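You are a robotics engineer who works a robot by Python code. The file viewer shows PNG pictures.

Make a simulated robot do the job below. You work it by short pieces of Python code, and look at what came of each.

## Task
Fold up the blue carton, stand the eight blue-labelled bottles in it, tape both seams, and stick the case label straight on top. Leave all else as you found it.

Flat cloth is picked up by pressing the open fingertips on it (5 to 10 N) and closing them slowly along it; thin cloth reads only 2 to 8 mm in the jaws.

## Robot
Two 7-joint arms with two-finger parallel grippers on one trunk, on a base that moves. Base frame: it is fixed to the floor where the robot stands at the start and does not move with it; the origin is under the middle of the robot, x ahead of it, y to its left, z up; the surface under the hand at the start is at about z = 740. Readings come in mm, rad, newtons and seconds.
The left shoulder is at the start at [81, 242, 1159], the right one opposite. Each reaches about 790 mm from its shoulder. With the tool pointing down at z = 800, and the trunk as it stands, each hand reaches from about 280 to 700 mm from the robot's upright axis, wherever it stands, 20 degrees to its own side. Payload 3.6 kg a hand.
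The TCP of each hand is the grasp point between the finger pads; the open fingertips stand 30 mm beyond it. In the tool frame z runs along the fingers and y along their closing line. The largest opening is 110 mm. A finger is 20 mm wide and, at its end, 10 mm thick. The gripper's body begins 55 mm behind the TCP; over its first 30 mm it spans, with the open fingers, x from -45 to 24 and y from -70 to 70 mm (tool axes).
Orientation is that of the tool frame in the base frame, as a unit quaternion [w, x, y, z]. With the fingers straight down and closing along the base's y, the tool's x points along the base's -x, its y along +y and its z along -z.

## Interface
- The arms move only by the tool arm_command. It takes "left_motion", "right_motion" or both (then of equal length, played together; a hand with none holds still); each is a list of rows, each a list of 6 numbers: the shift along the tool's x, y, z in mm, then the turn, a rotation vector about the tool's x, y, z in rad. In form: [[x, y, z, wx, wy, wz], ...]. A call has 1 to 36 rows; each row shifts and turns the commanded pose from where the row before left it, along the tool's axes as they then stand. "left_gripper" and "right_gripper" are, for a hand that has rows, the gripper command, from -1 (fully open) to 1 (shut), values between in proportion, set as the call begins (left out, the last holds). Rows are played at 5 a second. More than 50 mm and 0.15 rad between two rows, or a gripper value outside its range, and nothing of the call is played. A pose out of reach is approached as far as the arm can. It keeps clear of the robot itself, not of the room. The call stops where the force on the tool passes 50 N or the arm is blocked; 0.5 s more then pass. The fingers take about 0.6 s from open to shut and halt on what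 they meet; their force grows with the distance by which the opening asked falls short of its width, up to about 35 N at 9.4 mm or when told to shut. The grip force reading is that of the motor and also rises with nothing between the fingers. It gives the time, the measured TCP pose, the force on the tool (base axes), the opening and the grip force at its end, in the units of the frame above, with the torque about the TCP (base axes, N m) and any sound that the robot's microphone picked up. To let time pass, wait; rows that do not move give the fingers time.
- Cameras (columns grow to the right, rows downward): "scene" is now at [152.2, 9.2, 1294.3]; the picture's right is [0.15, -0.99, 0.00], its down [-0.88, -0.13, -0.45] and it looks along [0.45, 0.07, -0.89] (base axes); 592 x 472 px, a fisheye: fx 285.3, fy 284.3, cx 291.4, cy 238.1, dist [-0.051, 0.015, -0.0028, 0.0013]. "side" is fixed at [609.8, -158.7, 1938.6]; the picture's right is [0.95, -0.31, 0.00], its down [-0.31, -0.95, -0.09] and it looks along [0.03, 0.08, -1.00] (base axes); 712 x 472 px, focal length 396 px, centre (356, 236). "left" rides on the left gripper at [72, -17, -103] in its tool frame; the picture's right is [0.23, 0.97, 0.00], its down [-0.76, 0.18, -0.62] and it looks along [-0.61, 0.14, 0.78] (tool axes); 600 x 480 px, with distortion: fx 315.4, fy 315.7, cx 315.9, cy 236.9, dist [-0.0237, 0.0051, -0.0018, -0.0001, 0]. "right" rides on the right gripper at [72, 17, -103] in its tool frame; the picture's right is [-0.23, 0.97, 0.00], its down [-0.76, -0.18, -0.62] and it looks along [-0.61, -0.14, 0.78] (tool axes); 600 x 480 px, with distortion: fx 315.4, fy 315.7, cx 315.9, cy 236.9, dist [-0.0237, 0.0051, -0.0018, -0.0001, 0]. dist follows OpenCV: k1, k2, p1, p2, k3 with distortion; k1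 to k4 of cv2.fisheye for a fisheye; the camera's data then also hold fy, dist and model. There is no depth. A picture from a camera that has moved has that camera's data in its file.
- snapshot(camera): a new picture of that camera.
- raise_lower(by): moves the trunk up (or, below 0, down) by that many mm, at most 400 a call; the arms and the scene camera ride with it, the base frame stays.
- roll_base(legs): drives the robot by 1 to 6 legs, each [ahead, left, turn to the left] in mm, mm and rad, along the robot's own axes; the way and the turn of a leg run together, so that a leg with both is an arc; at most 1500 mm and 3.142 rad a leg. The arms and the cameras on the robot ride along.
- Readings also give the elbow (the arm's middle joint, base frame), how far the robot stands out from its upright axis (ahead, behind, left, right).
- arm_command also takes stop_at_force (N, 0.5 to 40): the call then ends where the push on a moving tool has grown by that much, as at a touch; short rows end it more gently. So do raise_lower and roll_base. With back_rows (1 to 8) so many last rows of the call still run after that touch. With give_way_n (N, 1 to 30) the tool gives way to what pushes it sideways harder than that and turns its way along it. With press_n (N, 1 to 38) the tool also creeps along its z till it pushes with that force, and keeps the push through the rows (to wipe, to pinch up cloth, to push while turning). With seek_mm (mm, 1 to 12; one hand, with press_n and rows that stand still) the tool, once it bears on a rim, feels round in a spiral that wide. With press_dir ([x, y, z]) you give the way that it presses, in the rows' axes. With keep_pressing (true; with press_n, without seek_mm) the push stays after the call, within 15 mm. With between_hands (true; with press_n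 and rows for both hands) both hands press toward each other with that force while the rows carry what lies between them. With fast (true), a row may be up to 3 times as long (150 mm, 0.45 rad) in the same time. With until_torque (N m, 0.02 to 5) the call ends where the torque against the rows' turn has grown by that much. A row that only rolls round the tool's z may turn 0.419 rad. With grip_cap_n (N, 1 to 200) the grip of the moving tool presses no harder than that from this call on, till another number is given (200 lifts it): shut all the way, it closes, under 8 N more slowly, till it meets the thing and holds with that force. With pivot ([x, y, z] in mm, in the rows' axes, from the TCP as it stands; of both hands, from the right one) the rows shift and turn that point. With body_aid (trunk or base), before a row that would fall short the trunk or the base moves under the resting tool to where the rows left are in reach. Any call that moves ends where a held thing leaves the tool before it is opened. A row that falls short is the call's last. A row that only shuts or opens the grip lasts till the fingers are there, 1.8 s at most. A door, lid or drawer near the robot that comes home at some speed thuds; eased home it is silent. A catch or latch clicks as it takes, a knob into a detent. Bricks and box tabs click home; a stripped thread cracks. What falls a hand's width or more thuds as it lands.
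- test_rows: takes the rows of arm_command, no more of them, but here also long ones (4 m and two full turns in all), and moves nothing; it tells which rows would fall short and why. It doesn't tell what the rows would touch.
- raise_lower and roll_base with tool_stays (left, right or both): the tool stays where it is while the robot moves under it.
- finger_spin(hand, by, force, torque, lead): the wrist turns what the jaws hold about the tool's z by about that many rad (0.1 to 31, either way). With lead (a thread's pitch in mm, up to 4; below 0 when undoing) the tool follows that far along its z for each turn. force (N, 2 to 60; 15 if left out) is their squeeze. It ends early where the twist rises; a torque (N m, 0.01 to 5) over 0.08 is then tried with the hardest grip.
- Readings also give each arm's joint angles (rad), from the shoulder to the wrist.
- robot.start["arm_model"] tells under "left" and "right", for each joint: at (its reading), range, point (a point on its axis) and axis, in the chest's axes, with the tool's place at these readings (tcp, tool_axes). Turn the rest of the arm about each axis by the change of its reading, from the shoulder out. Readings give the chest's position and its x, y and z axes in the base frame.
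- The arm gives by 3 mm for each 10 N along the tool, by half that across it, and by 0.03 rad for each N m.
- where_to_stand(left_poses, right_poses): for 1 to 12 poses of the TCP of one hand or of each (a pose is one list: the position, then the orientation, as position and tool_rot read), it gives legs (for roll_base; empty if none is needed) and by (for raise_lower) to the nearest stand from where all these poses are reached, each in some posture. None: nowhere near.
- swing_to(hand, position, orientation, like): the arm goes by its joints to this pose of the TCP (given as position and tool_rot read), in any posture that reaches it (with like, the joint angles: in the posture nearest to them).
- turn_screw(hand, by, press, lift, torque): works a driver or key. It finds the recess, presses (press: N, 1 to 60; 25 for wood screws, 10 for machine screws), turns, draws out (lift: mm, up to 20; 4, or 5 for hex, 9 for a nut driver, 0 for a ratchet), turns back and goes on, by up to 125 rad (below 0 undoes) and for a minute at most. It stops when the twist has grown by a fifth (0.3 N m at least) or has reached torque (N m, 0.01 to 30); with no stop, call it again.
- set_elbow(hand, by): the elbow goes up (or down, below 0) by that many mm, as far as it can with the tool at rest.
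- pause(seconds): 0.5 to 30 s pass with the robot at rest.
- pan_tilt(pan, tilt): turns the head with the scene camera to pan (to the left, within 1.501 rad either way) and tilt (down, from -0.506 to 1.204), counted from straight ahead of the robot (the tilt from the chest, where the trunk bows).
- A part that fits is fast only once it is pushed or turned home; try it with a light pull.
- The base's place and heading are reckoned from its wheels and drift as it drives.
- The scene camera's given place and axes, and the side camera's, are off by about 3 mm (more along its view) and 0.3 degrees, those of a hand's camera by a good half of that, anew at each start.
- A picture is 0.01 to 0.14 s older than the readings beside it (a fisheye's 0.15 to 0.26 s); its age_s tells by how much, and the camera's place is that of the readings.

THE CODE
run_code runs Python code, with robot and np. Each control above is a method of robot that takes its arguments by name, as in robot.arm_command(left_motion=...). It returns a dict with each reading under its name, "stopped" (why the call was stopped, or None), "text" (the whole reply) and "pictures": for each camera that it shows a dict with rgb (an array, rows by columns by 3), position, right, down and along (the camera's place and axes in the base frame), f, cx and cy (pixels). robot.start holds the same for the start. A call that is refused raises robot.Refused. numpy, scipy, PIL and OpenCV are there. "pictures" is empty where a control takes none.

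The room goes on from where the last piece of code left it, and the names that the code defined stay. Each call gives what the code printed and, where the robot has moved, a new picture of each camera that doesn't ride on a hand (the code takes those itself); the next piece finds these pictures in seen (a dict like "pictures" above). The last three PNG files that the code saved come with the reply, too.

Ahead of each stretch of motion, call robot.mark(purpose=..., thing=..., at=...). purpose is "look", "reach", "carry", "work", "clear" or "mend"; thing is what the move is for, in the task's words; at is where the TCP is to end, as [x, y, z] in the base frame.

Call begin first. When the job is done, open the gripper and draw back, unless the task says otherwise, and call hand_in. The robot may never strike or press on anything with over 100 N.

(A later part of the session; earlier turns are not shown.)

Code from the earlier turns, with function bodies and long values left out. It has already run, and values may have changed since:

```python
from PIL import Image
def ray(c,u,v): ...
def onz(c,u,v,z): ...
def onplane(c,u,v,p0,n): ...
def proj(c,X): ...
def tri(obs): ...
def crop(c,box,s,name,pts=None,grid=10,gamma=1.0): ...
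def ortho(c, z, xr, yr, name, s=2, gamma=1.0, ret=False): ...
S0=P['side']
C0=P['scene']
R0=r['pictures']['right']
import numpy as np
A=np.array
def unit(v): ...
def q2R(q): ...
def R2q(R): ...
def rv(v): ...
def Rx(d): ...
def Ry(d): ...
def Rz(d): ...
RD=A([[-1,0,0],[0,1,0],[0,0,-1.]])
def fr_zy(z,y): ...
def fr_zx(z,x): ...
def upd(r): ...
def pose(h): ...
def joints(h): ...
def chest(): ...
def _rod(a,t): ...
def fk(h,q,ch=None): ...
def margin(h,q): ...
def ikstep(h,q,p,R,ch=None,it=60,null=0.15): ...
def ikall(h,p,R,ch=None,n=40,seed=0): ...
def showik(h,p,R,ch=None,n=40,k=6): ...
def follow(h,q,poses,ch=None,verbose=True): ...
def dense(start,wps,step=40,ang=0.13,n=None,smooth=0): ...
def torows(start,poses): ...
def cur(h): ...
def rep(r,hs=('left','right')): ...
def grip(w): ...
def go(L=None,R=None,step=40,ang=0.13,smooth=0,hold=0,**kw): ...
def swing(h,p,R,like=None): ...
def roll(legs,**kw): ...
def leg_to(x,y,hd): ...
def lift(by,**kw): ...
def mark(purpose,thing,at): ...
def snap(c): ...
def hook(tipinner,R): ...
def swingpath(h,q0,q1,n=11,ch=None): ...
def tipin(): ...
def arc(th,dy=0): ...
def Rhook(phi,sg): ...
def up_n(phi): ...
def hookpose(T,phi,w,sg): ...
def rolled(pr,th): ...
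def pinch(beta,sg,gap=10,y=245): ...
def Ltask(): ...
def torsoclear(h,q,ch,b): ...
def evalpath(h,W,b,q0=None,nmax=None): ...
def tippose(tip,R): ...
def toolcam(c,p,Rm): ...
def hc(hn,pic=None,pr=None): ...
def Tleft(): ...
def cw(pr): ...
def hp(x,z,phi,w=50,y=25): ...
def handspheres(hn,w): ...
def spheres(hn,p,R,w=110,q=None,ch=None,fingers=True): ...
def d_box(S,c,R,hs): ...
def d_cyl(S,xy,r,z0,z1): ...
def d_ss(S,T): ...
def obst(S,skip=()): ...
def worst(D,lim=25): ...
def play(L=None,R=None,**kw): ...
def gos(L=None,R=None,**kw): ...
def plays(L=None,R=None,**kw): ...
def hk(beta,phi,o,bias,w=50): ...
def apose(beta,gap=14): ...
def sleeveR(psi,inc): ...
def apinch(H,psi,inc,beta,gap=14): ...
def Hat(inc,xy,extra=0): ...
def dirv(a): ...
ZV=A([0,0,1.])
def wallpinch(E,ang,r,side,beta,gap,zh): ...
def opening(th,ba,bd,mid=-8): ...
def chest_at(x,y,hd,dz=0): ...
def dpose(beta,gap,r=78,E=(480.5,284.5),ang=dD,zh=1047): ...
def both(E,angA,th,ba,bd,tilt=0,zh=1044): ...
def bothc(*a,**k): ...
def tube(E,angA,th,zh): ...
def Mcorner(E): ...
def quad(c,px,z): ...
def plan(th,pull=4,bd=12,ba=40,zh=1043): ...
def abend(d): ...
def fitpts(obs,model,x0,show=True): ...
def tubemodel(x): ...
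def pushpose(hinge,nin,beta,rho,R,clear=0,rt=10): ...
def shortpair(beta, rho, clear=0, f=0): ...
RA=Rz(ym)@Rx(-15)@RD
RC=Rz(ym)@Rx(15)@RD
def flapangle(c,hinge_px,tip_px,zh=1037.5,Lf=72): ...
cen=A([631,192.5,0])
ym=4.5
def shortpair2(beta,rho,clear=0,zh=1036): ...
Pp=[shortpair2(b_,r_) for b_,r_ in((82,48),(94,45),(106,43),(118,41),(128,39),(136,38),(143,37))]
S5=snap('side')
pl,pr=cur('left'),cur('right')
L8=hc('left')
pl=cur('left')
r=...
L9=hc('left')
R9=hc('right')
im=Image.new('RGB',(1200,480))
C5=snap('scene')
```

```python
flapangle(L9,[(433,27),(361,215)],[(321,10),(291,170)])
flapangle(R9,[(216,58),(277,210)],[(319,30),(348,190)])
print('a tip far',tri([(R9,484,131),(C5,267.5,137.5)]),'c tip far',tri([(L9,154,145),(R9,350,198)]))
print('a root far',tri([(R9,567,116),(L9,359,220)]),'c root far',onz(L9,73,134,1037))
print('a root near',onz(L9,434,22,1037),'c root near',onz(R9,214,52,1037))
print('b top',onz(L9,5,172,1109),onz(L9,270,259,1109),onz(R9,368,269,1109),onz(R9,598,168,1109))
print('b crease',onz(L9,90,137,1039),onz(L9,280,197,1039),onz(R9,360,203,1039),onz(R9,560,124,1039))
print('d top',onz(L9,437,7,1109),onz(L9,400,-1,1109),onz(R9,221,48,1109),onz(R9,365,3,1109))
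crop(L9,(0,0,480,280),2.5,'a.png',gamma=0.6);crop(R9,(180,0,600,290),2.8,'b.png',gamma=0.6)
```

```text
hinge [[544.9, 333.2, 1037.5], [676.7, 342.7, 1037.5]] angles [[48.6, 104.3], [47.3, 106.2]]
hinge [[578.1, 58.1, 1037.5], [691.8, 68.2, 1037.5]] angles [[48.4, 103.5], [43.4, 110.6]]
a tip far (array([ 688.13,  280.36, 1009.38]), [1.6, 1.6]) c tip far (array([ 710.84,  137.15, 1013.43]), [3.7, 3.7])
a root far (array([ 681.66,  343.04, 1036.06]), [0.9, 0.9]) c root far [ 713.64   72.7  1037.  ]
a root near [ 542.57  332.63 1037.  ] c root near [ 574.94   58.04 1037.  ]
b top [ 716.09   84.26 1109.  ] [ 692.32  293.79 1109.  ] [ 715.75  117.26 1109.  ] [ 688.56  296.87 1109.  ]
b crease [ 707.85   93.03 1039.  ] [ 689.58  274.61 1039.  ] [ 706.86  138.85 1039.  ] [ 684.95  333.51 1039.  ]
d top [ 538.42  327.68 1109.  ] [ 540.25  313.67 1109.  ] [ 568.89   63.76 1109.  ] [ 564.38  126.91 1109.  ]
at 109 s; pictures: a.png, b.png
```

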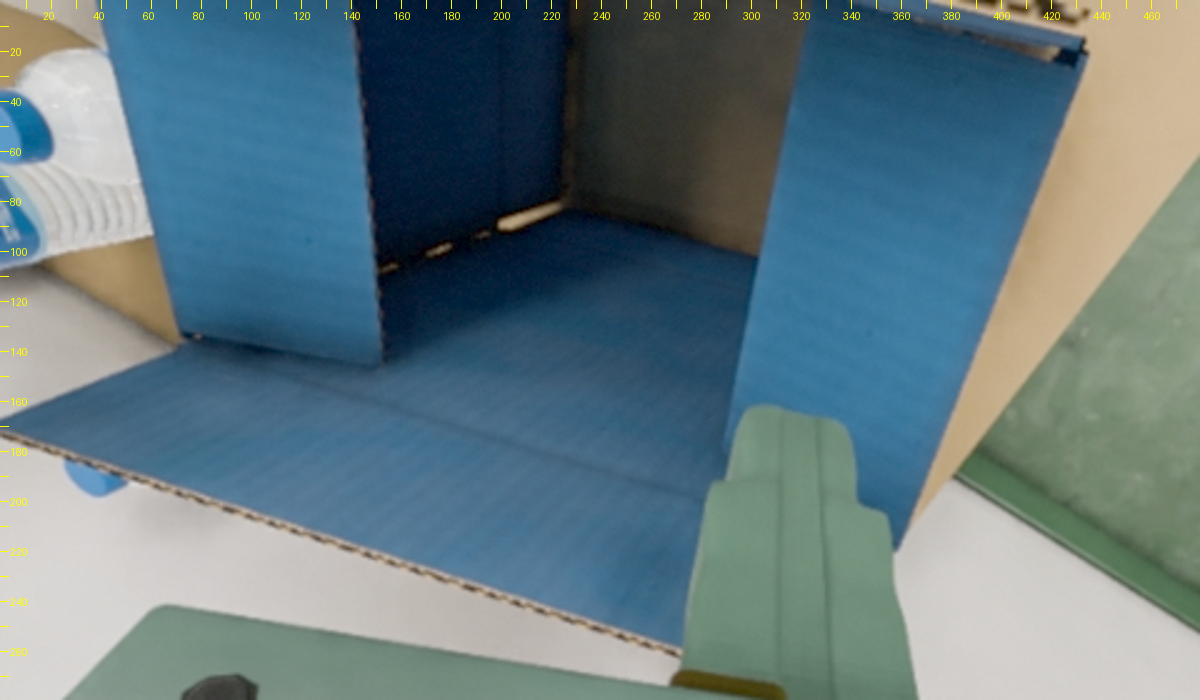

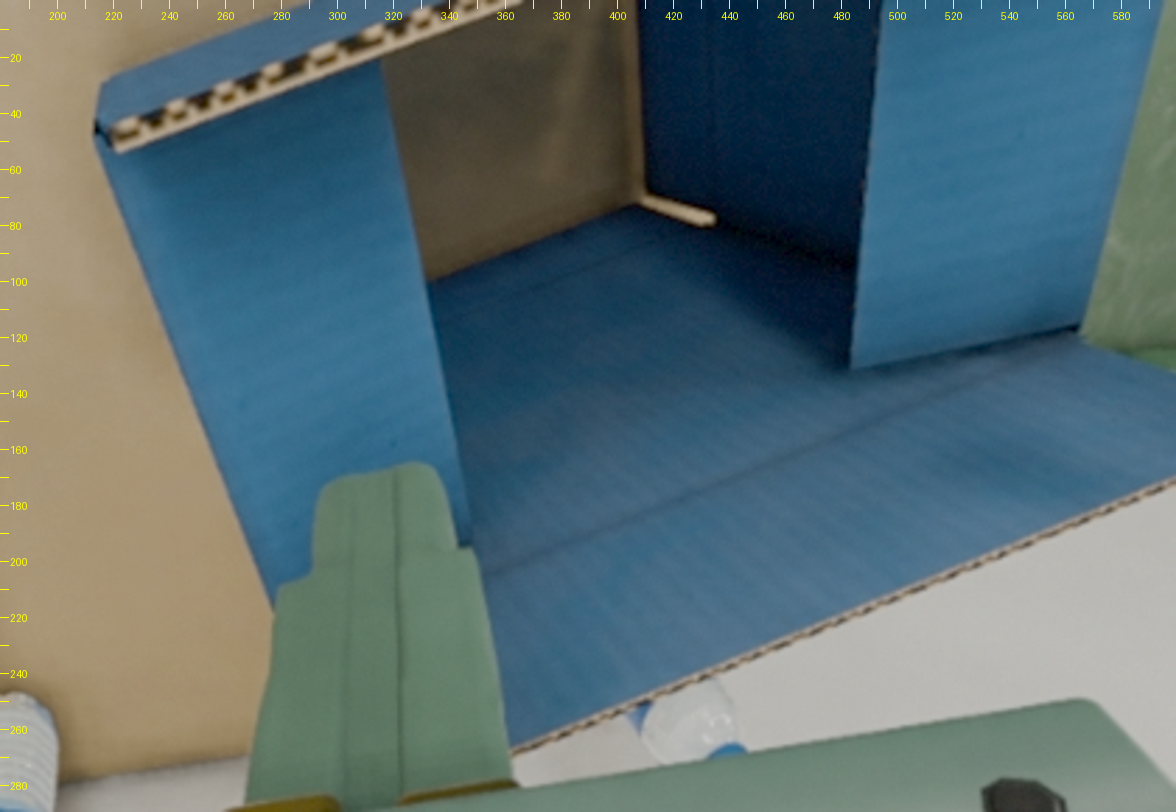

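```python
CEN=A([628.2,201.6,0]); YAW=6.3
def cframe(cen,yaw): return dirv(yaw),dirv(yaw+90)   # s (across, away), t (along, to the left)
def gunR(psi,s,t):
    a=np.radians(psi); eh=np.cos(a)*t+np.sin(a)*ZV; ew=np.cross(ZV,t); eu=np.cross(eh,ew)
    return np.stack([eu,eh,ew],1)
def gun2tool(gam,hh=237,uu=29,ww=4):
    g=np.radians(gam); return A([uu,hh,ww]),fr_zx([0,-np.cos(g),-np.sin(g)],[0,-np.sin(g),np.cos(g)])
def toolof(pg,Rg,G): return pg+Rg@G[0],Rg@G[1]
GS=A([[0,0,w_,12] for w_ in(-15,0,15)]+[[57+27*np.cos(a_),104+27*np.sin(a_),0,32] for a_ in np.linspace(0,6.28,8,endpoint=False)]+[[20,35,0,26],[29,180,4,18],[29,210,4,18],[29,240,4,18],[29,275,4,18]],float)
def gunspheres(pg,Rg): return np.c_[GS[:,:3]@Rg.T+pg,GS[:,3]]
def bestq(hn,p,R,ch,q0):
    q=q0
    for j in range(3): q,ep,er=ikstep(hn,q,p,R,ch,null=0.5)
    return q,ep
s_,t_=cframe(CEN,YAW); top=1043
def gp(tt,zz,psi): return CEN+tt*t_+[0,0,top+zz],gunR(psi,s_,t_)
stroke=[gp(-150,-55,88),gp(-148,0,88),gp(-130,11,85),gp(-80,11,80),gp(50,11,70),gp(137,11,45),gp(149,-55,20)]
def holder(tt,tilt,ss=0,lean=0):
    R=Rz(YAW)@Ry(-tilt)@Rx(lean)@Rz(-90)@RD
    return CEN+tt*t_+ss*s_+[0,0,top+4]-30*R[:,2],R
print(holder(0,25)[1].round(2))
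G=gun2tool(35); res=[]
qL0=A([1.4,0.6,-1.3,1.5,1.5,-1.5,1.0]); qR0=A([1.5,0.4,-1.7,1.4,-1.9,1.2,-1.2])
for bx,by,hd in[(126,190,-0.07),(150,200,0.1),(130,130,0.1),(150,280,-0.1),(160,330,-0.3),(120,260,0.1)]:
  for dz in(200,300):
    ch=chest_at(bx,by,hd,dz); q=qL0; QL=[];eL=0
    for g_ in stroke:
        q,e=bestq('left',*toolof(*g_,G),ch,q); QL.append(q); eL=max(eL,e)
    out=[]
    for tt in(10,60):
      for tilt in(0,28):
        H_=holder(tt,tilt); qr,er=bestq('right',*H_,ch,qR0); SR=spheres('right',*H_,0,qr,ch)
        out.append((round(er),min(round(d_ss(SR,np.r_[spheres('left',*toolof(*g_,G),20,q_,ch),gunspheres(*g_)])) for g_,q_ in zip(stroke[:4],QL[:4]))))
    print(bx,by,hd,dz,'eL',round(eL),'marg',A([margin('left',x) for x in QL]).min(0),out)
```

```text
[[-0.11  0.9   0.42]
 [ 0.99  0.1   0.05]
 [-0.    0.42 -0.91]]
126 190 -0.07 200 eL 0 marg [1.03 0.15 0.95 0.35 0.71 0.97 0.73] [(0, -38), (0, -30), (0, -25), (0, -30)]
126 190 -0.07 300 eL 0 marg [1.14 0.12 1.07 0.39 0.76 1.   0.74] [(0, -53), (0, -27), (127, -36), (0, -28)]
150 200 0.1 200 eL 71 marg [1.13 0.02 1.   0.38 0.73 1.06 0.8 ] [(0, -56), (0, -63), (0, -72), (0, -86)]
150 200 0.1 300 eL 87 marg [1.26 0.02 1.01 0.48 0.79 1.06 0.82] [(0, -77), (0, -72), (0, -75), (0, -74)]
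130 130 0.1 200 eL 0 marg [1.15 0.14 1.02 0.49 0.68 1.03 0.9 ] [(0, -55), (0, -46), (0, -43), (0, -54)]
130 130 0.1 300 eL 0 marg [1.49 0.12 1.07 0.51 0.81 1.06 0.92] [(0, -47), (0, -47), (89, -39), (0, -45)]
150 280 -0.1 200 eL 114 marg [1.09 0.02 0.94 0.12 1.08 0.99 0.57] [(0, -54), (0, -33), (0, -46), (0, -47)]
150 280 -0.1 300 eL 122 marg [1.35 0.02 1.01 0.23 1.43 0.98 0.65] [(0, -43), (0, -31), (0, -45), (0, -47)]
160 330 -0.3 200 eL 83 marg [0.99 0.02 0.65 0.02 0.99 0.9  0.31] [(0, -38), (0, -12), (0, -30), (0, -21)]
160 330 -0.3 300 eL 93 marg [1.43 0.02 0.98 0.02 1.28 0.85 0.02] [(0, -55), (0, -18), (0, -18), (0, -18)]
120 260 0.1 200 eL 167 marg [1.14 0.02 1.01 0.43 0.84 0.83 0.89] [(0, -53), (0, -41), (0, -60), (0, -63)]
120 260 0.1 300 eL 175 marg [1.31 0.02 1.01 0.53 0.87 1.03 0.98] [(0, -58), (0, -43), (0, -49), (0, -60)]
at 109 s; pictures: none, as the robot has not moved
```

```python
s_,t_=cframe(CEN,YAW)
RA=Rz(YAW)@Rx(-40)@RD; RC=Rz(YAW)@Rx(40)@RD
def longpush(side,beta,rho,R,clear=0,zh=1039,tt=0,cen=None,hw=67.5):
    cen=CEN if cen is None else cen
    b=np.radians(beta); nin=-side*s_; u=nin*np.sin(b)+ZV*np.cos(b); no=-nin*np.cos(b)+ZV*np.sin(b)
    # lowest inner corner of the slanted fingertip lies on the flap
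    corner=cen+side*hw*s_+tt*t_+[0,0,zh]+rho*u+(2.5+clear)*no
    return corner+side*9.5*s_+[0,0,5.5]-30*R[:,2],R
bs=[0,8,16,24,32,40,48,56,64,72,80,86,91]
PL=[longpush(1,b_,50,RA) for b_ in bs]; PR=[longpush(-1,b_,50,RC) for b_ in bs]
preL=longpush(1,0,50,RA,10); preR=longpush(-1,0,50,RC,14)
print([round(d_ss(spheres('left',*a_,0),spheres('right',*b_,0))) for a_,b_ in zip(PL,PR)])
fl=lambda S,side: d_box(S,CEN+side*68*s_+[0,0,1074],Rz(YAW),A([2,134,35]))
Lw=[(preL[0]+[0,0,45],RA),preL];Rw_=[(preR[0]+[0,0,45],RC),preR]
for hn,W in(('left',Lw),('right',Rw_)):
    print(hn,[round(min(fl(spheres(hn,*x,0),1),fl(spheres(hn,*x,0),-1))) for x in dense(cur(hn),W,step=20,smooth=10)])
print(preL[0],preR[0],PL[-1][0],PR[-1][0])
play(Lw+PL,Rw_+PR,test=True)
```

```text
[86, 79, 74, 70, 68, 59, 51, 45, 40, 36, 34, 33, 33]
left [49, 38, 28, 23, 23, 25, 23, 10, 9]
right [41, 32, 25, 23, 24, 26, 25, 14, 13]
[ 715.04  230.59 1117.48] [ 537.38  172.17 1117.48] [ 652.89  223.73 1069.11] [ 603.51  179.47 1069.11]
test 15 rows: every row is in reach
at 109 s; pictures: scene, side
```

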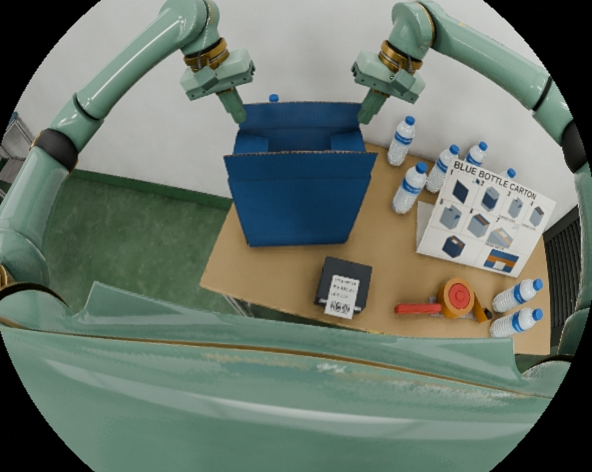

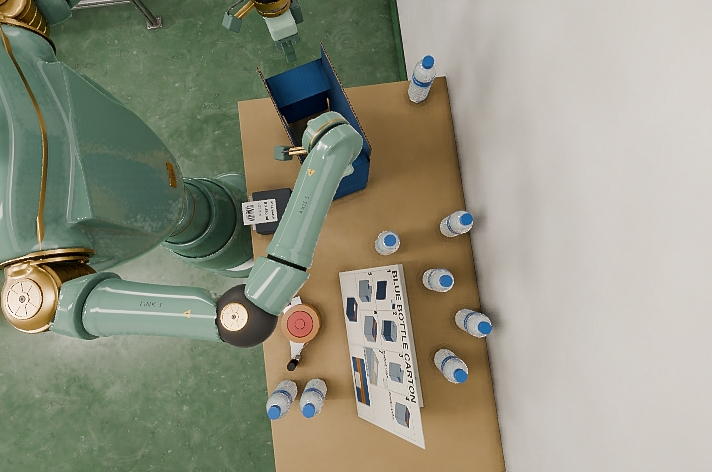

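```python
import inspect
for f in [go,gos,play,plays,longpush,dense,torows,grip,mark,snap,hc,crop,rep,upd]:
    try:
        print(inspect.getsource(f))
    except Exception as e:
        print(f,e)
print(Lw,Rw_)
print([ (np.round(p,1)) for p,R in PL])
print([ (np.round(p,1)) for p,R in PR])
c=snap('scene'); s_c=snap('side')
from PIL import Image
Image.fromarray(c['rgb']).resize((1184,944)).save('a.png')
Image.fromarray(s_c['rgb']).resize((1424,944)).save('b.png')
```

```text
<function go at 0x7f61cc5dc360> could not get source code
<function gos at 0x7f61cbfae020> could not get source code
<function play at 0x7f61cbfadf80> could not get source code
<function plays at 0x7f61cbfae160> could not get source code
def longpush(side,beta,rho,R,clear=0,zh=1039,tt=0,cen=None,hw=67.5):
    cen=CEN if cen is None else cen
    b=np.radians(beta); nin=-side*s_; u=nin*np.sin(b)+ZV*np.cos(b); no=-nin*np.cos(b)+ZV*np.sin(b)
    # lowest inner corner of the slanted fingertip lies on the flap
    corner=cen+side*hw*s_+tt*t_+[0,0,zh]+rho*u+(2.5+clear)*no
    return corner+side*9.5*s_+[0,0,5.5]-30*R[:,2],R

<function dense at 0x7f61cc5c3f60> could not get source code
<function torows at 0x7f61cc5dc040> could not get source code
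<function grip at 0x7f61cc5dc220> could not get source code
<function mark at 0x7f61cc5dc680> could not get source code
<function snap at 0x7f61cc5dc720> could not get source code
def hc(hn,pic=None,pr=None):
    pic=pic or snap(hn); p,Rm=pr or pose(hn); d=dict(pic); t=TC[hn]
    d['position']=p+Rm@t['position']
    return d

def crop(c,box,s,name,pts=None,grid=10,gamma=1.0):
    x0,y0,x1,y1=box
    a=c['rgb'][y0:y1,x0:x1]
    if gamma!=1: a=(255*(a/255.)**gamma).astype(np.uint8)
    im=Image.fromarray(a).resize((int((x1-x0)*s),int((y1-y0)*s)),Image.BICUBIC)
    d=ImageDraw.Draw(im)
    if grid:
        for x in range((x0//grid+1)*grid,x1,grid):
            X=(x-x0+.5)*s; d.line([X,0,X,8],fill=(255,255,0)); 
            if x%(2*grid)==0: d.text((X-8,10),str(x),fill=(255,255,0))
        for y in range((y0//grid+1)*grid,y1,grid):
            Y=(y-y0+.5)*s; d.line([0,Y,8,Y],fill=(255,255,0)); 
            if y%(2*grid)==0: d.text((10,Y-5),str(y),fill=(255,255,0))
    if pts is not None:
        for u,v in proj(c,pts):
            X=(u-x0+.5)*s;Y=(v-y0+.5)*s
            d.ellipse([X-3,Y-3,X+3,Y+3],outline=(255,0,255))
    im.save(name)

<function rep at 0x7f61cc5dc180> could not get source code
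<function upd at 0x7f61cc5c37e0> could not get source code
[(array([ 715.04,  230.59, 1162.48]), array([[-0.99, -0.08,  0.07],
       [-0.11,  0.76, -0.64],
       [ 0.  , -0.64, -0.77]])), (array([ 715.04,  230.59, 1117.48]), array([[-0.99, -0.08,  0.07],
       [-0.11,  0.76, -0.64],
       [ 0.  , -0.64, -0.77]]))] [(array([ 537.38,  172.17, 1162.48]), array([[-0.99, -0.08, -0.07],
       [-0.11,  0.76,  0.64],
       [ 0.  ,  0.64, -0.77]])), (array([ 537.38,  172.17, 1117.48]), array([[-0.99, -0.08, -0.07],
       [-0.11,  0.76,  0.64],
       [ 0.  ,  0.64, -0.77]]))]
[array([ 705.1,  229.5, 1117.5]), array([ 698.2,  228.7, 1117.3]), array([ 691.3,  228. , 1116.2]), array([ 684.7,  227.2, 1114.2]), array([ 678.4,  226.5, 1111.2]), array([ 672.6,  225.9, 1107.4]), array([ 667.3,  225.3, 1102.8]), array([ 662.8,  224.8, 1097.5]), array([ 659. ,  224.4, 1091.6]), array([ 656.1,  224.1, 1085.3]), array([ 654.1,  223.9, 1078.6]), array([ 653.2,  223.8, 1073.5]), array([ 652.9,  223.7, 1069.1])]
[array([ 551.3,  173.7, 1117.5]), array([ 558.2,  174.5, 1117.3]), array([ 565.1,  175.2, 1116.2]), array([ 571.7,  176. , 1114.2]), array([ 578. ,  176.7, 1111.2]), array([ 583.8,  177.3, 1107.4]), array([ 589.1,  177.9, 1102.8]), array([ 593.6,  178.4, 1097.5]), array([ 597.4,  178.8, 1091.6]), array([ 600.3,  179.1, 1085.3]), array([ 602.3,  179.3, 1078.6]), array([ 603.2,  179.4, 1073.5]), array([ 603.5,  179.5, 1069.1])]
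at 109 s; pictures: a.png, b.png
```

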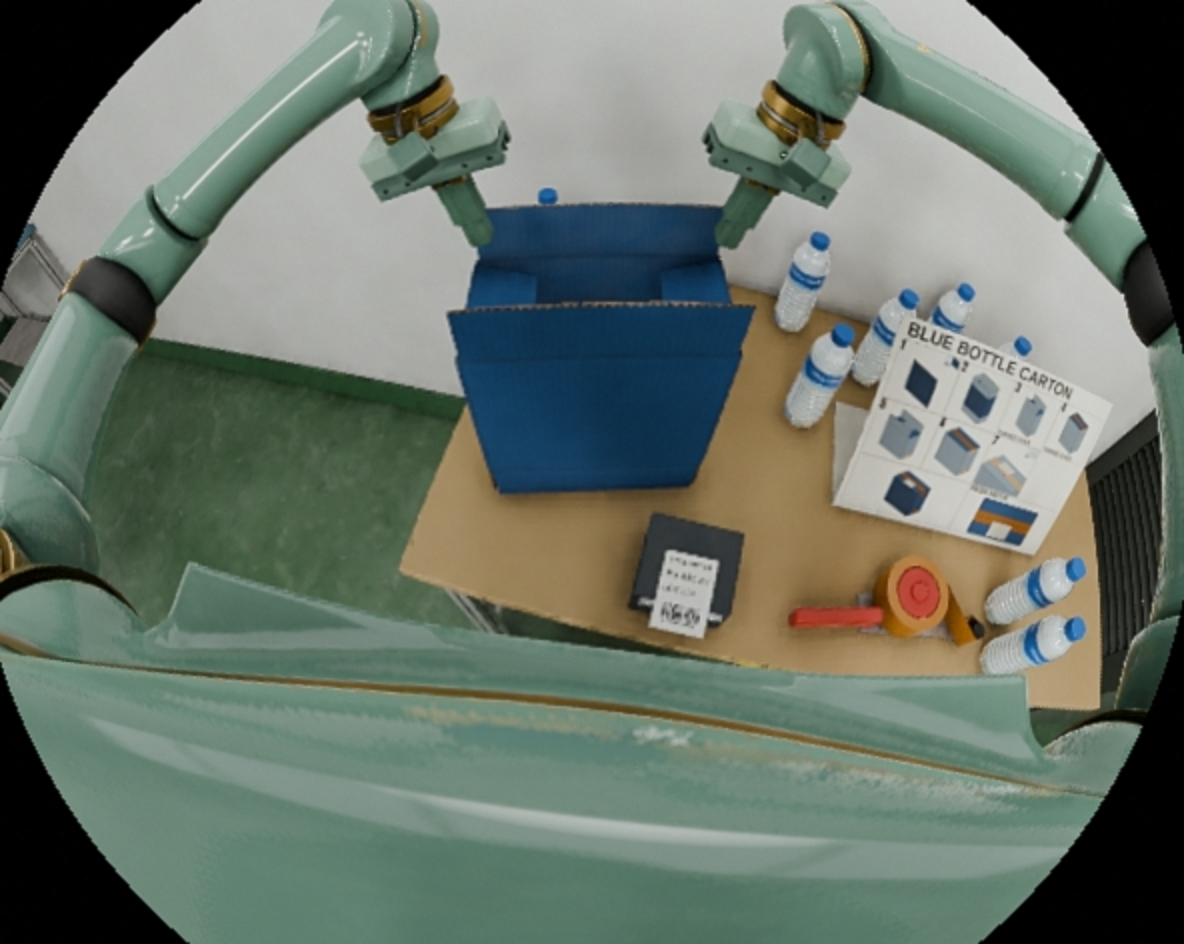

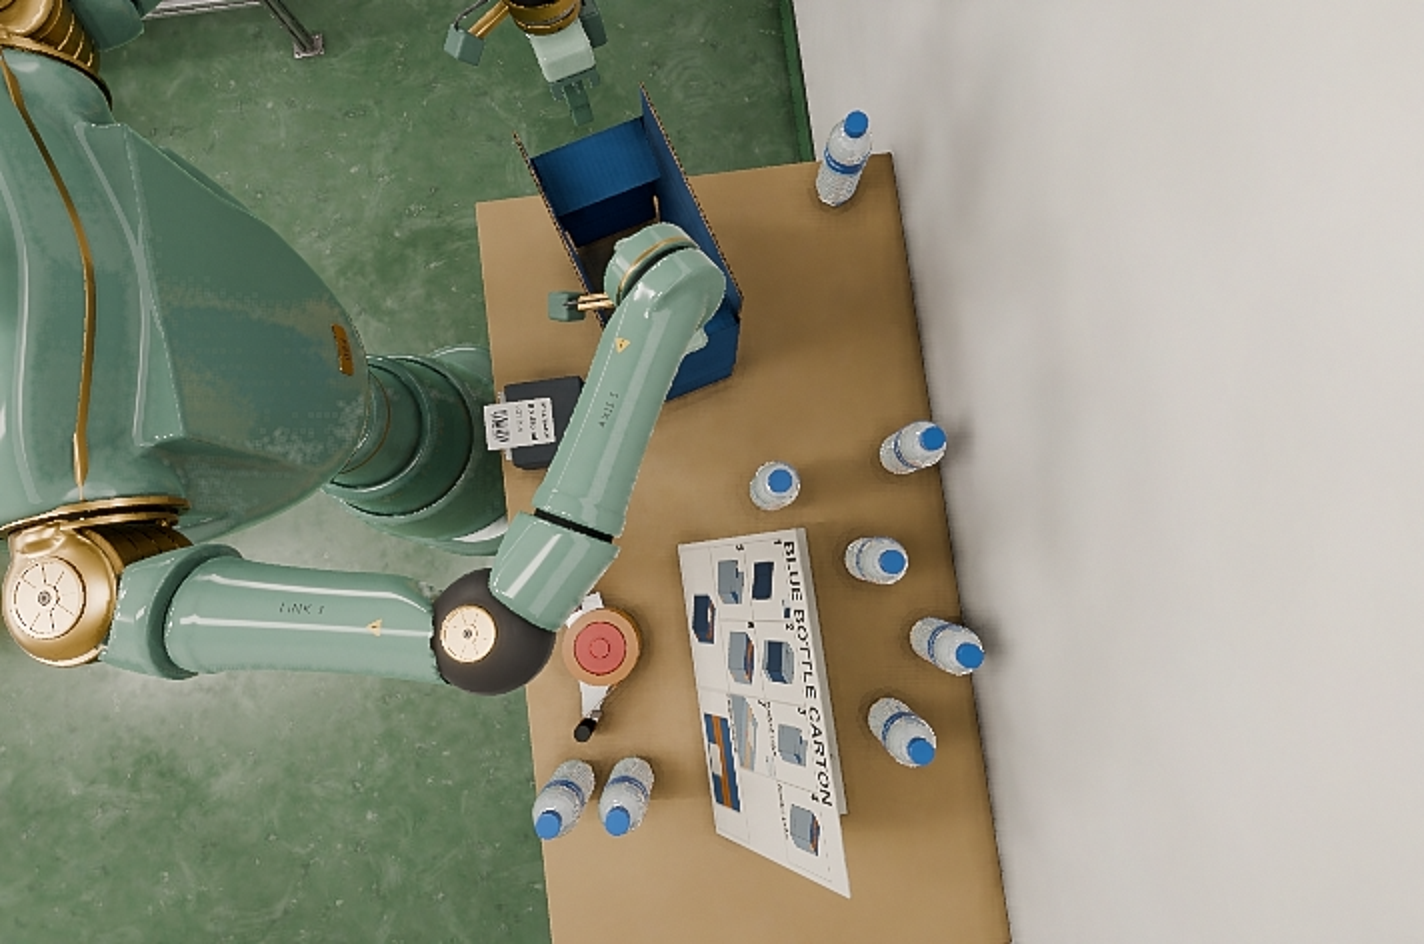

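```python
mark('reach','long bottom flaps of the carton',Lw[-1][0])
r=gos(Lw,Rw_,step=20,smooth=10)
mark('work','long bottom flaps of the carton',PL[-1][0])
r=play(PL[:8],PR[:8])
cl=hc('left'); cr=hc('right')
Image.fromarray(np.hstack([cl['rgb'],cr['rgb']])).save('a.png')
```

```text
test 9 rows: every row is in reach
t 111.0 stopped: None left joints allow a turn about the tool's z of: [4.363, -1.745] right joints allow a turn about the tool's z of: [6.109, -0.524]
  left [716.1, 230.5, 1115.6] F [0.5, 0.3, 0.1] T [-0.02, -0.03, 0.01] open 0.0 27.3 q [ 1.12  0.32 -0.74  1.19  1.88 -1.73  1.29]
  right [536.9, 172.2, 1117.1] F [-0.3, 0.1, 0.4] T [-0.01, -0.02, -0.01] open 0.0 27.5 q [ 1.42  0.53 -1.46  1.8  -1.71  1.18 -2.48]
   err left [ 1.06 -0.09 -1.88] 0.008
   err right [-0.48  0.03 -0.38] 0.004
t 113.0 stopped: None left joints allow a turn about the tool's z of: [4.538, -1.571] right joints allow a turn about the tool's z of: [5.76, -0.175]
  left [665.9, 226.4, 1097.0] F [10.9, 2.7, 2.3] T [0.02, -0.27, 0.12] open 0.0 27.6 q [ 0.98  0.41 -0.73  1.49  1.81 -1.7   1.43]
  right [589.8, 178.8, 1095.9] F [-9.5, -0.1, 1.5] T [0.01, 0.28, 0.15] open 0.0 27.5 q [ 1.4   0.41 -1.46  1.51 -1.63  1.23 -2.71]
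   err left [ 3.09  1.58 -0.51] 0.018
   err right [-3.79  0.42 -1.61] 0.012
at 113 s; pictures: scene, side, a.png
```

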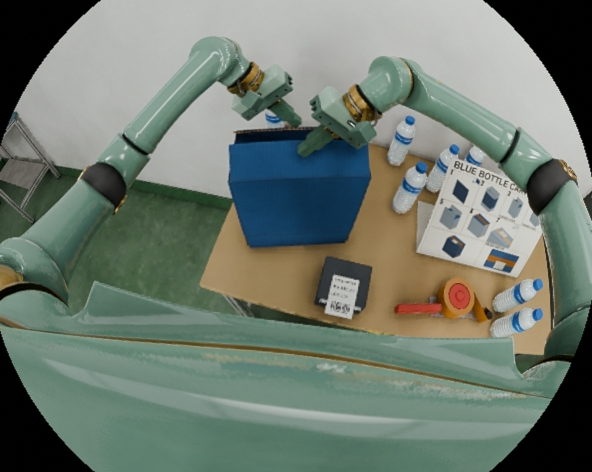

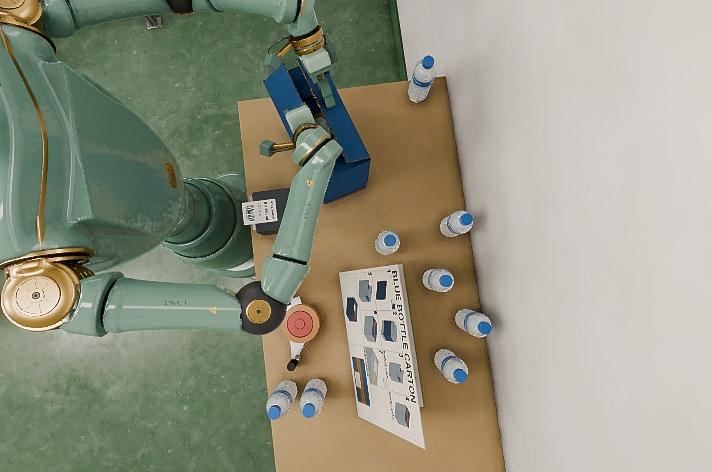

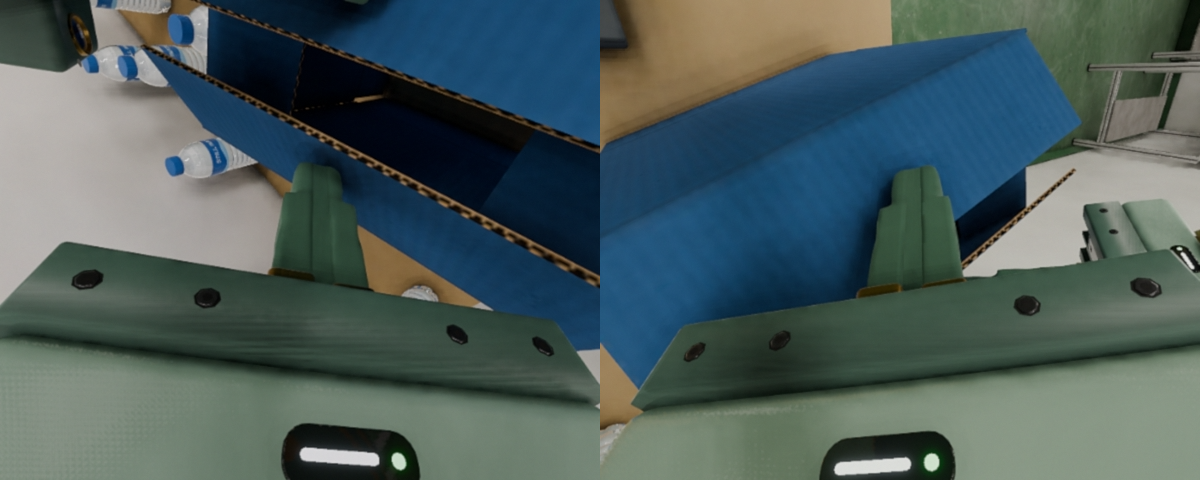

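```python
r=plays(PL[8:],PR[8:],)
cl=hc('left'); cr=hc('right')
Image.fromarray(np.hstack([cl['rgb'],cr['rgb']])).save('a.png')
```

```text
test 5 rows: every row is in reach
t 114.4 stopped: None left joints allow a turn about the tool's z of: [4.363, -1.571] right joints allow a turn about the tool's z of: [6.283, -0.175]
  left [654.6, 224.1, 1071.3] F [6.2, 1.7, 5.7] T [-0.07, -0.12, 0.08] open 0.0 27.1 q [ 0.92  0.41 -0.73  1.51  1.77 -1.65  1.4 ]
  right [600.7, 180.3, 1071.0] F [-5.4, -0.6, 5.9] T [0.08, 0.14, 0.08] open 0.0 26.8 q [ 1.36  0.38 -1.48  1.43 -1.63  1.21 -2.77]
   err left [1.71 0.37 2.19] 0.013
   err right [-2.81  0.83  1.89] 0.010
at 114 s; pictures: scene, side, a.png
```

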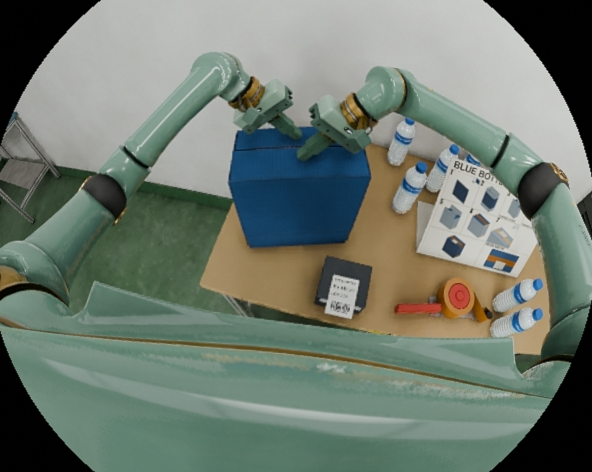

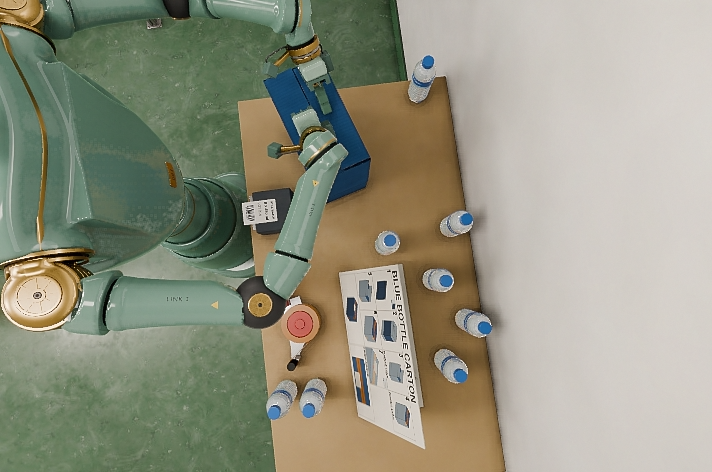

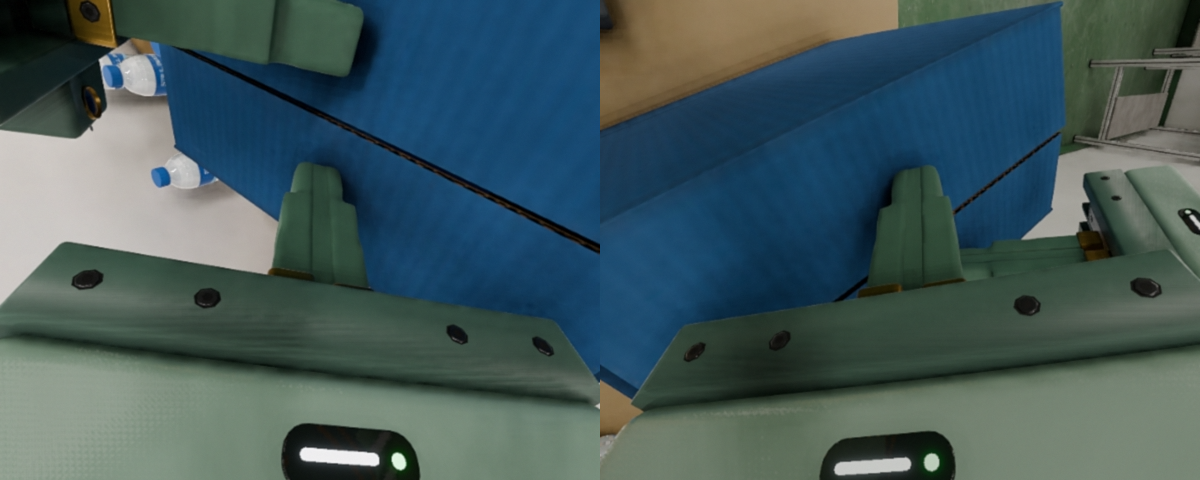

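```python
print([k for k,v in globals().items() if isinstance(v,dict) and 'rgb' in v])
def box_of(c,P,m=15):
    uv=proj(c,A(P,float)); x0,y0=np.floor(uv.min(0)-m).astype(int); x1,y1=np.ceil(uv.max(0)+m).astype(int)
    H,W_=c['rgb'].shape[:2]
    return (max(0,x0),max(0,y0),min(W_,x1),min(H,y1))
G=[[330,-380,770],[470,-380,770],[330,-50,790],[470,-50,790]]
for nm in ['S0','C0','R0','L0']:
    try: print(nm,box_of(globals()[nm],G))
    except Exception as e: print(nm,e)
crop(S0,box_of(S0,G,5),9,'a.png',grid=0)
crop(C0,box_of(C0,G,5),7,'b.png',grid=0)
Image.fromarray(R0['rgb']).resize((1200,960),Image.BICUBIC).save('c.png')
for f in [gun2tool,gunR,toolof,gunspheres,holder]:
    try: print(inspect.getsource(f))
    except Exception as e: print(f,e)
```

```text
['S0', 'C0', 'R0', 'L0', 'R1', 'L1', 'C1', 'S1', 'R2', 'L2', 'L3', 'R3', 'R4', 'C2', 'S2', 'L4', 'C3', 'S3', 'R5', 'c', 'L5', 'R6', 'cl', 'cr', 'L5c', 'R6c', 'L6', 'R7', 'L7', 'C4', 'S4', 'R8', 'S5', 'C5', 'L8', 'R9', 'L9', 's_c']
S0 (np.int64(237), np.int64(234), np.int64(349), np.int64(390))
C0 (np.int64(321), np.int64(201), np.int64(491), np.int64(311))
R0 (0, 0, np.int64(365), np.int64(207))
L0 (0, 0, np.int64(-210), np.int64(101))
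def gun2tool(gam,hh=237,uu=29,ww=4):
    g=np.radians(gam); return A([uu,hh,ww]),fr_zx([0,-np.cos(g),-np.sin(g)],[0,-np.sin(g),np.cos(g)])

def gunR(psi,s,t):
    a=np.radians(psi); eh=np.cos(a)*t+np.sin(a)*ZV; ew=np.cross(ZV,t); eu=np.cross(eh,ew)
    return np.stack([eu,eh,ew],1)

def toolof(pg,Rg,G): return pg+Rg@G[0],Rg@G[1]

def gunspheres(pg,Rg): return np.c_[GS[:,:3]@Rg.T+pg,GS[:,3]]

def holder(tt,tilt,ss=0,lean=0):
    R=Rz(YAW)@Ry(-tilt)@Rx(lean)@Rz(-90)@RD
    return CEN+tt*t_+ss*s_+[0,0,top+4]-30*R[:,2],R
at 114 s; pictures: a.png, b.png, c.png
```

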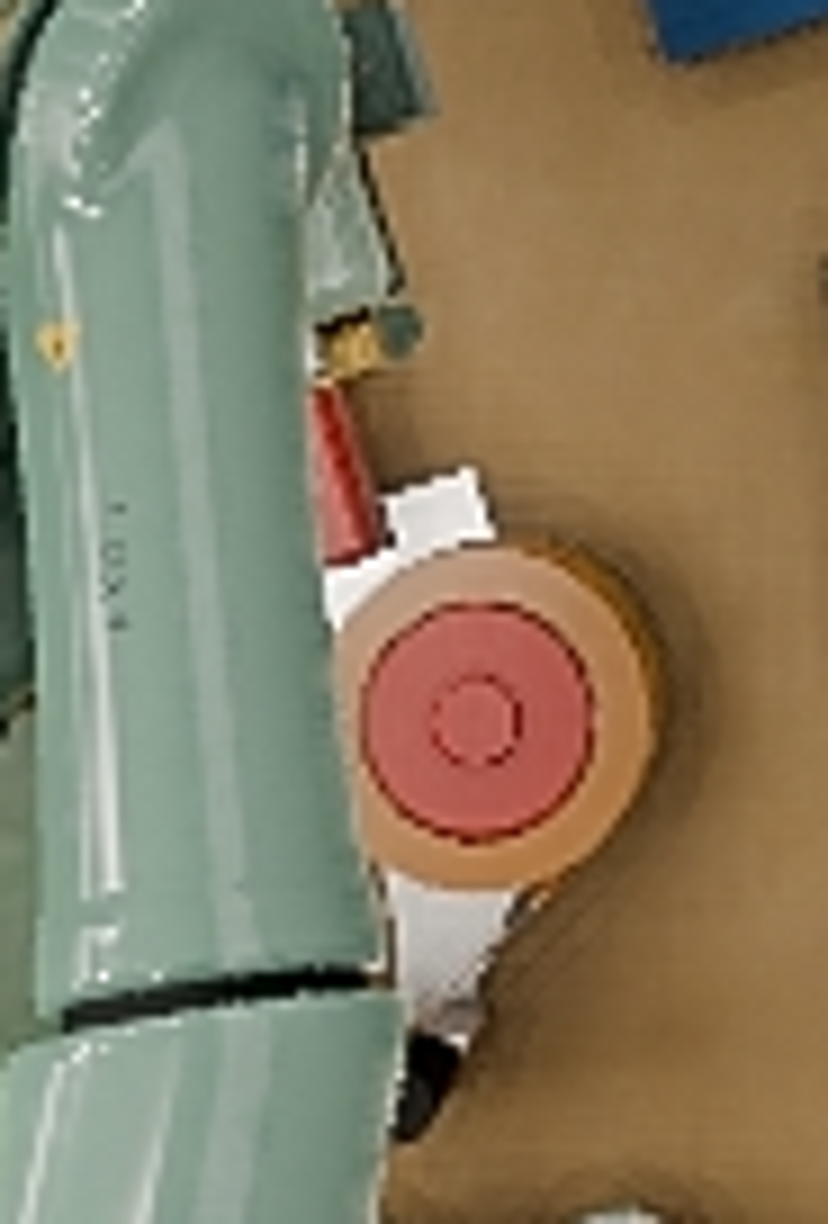

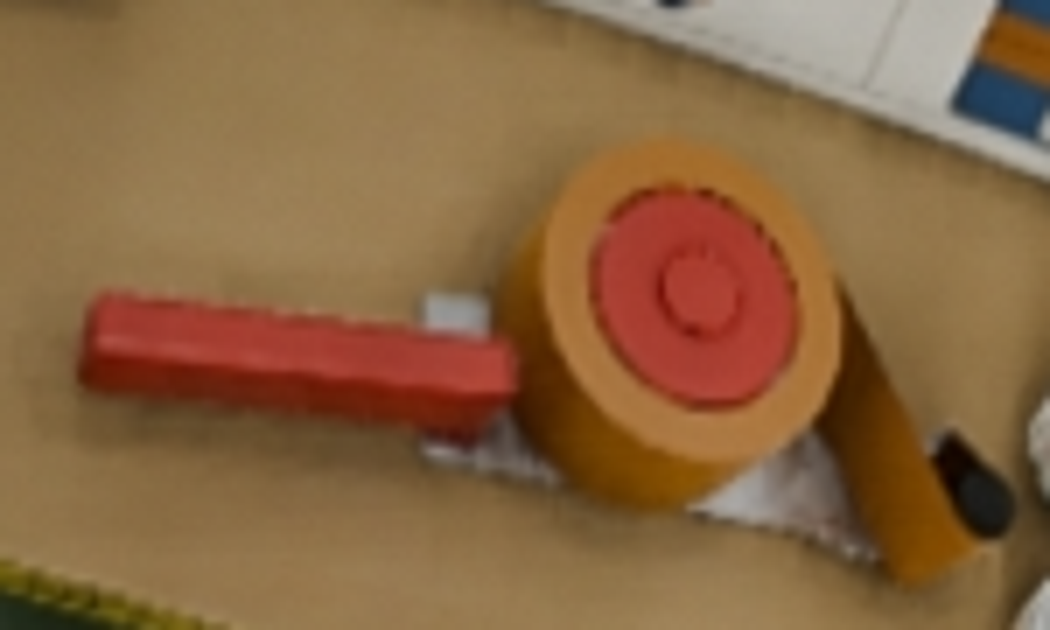

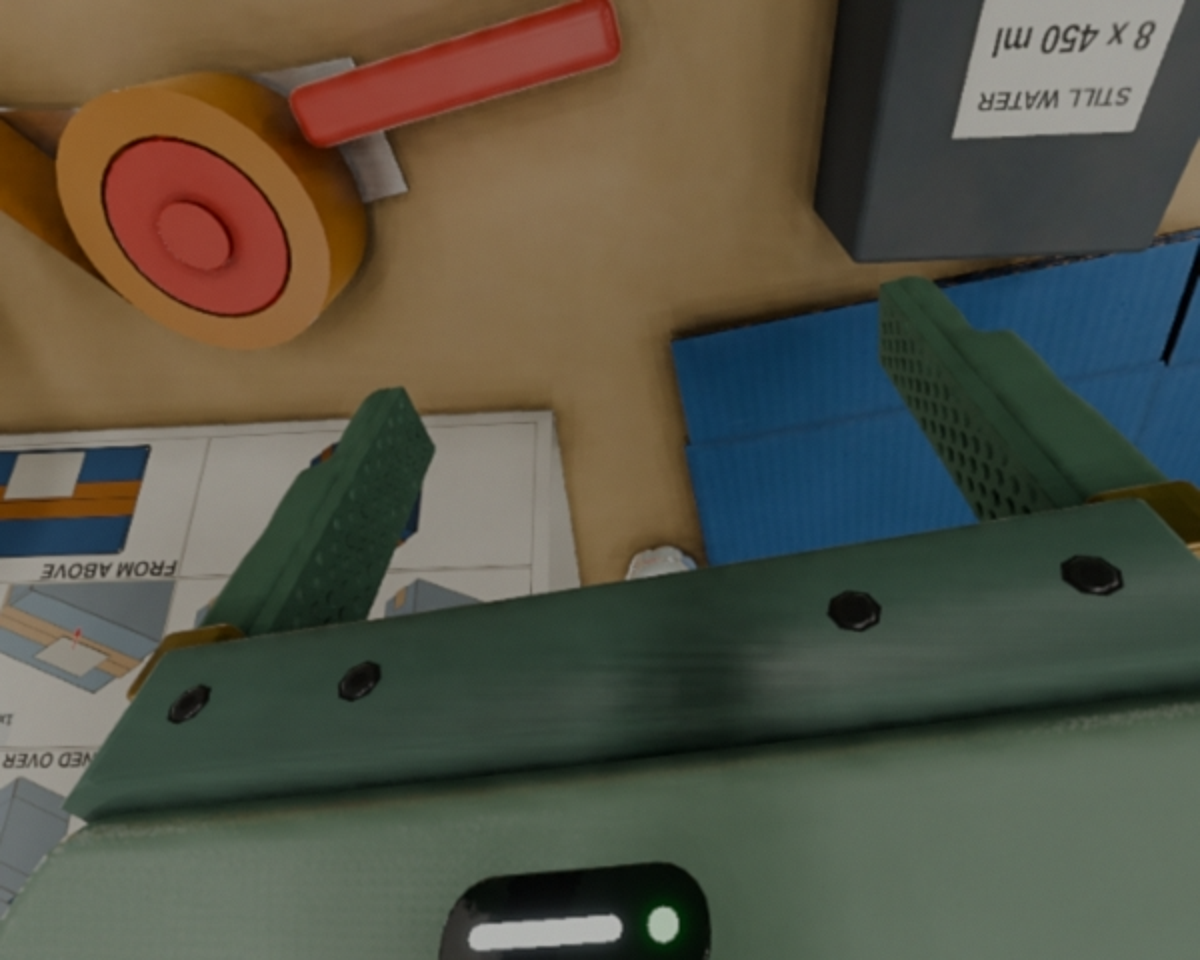

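```python
def rectify(c,P0,Pu,Pv,nu,nv):
    import cv2
    U,V=np.meshgrid(np.linspace(0,1,nu),np.linspace(0,1,nv))
    P=A(P0,float)+U[...,None]*(A(Pu,float)-P0)+V[...,None]*(A(Pv,float)-P0)
    uv=proj(c,P.reshape(-1,3)).reshape(nv,nu,2).astype(np.float32)
    return cv2.remap(c['rgb'],uv[...,0],uv[...,1],cv2.INTER_CUBIC)
ims=[rectify(c,A([707,-174,1000]),[635,-589,1000],[560,-148,740],1260,900) for c in (C0,)]
Image.fromarray(ims[0]).save('a.png')
G2=[[330,-380,740],[420,-380,800],[330,-290,800],[420,-290,740]]
tiles=[]
for nm in ['C0','C1','C2','C3','C5','S1','S2','S3','S4','S5']:
    c=globals()[nm]; uv=proj(c,A([[365,-340,770.]]))[0]; x,y=uv.round().astype(int)
    if 25<x<c['rgb'].shape[1]-25 and 25<y<c['rgb'].shape[0]-25:
        tiles.append(np.array(Image.fromarray(c['rgb'][y-25:y+25,x-25:x+25]).resize((350,350),Image.BICUBIC)))
while len(tiles)%5: tiles.append(np.zeros_like(tiles[0]))
Image.fromarray(np.vstack([np.hstack(tiles[i:i+5]) for i in range(0,len(tiles),5)])).save('b.png')
print(GS)
```

```text
[[  0.     0.   -15.    12.  ]
 [  0.     0.     0.    12.  ]
 [  0.     0.    15.    12.  ]
 [ 84.   104.     0.    32.  ]
 [ 76.1  123.08   0.    32.  ]
 [ 57.02 131.     0.    32.  ]
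 [ 37.93 123.11   0.    32.  ]
 [ 30.   104.04   0.    32.  ]
 [ 37.87  84.95   0.    32.  ]
 [ 56.94  77.     0.    32.  ]
 [ 76.04  84.85   0.    32.  ]
 [ 20.    35.     0.    26.  ]
 [ 29.   180.     4.    18.  ]
 [ 29.   210.     4.    18.  ]
 [ 29.   240.     4.    18.  ]
 [ 29.   275.     4.    18.  ]]
at 114 s; pictures: a.png, b.png
```

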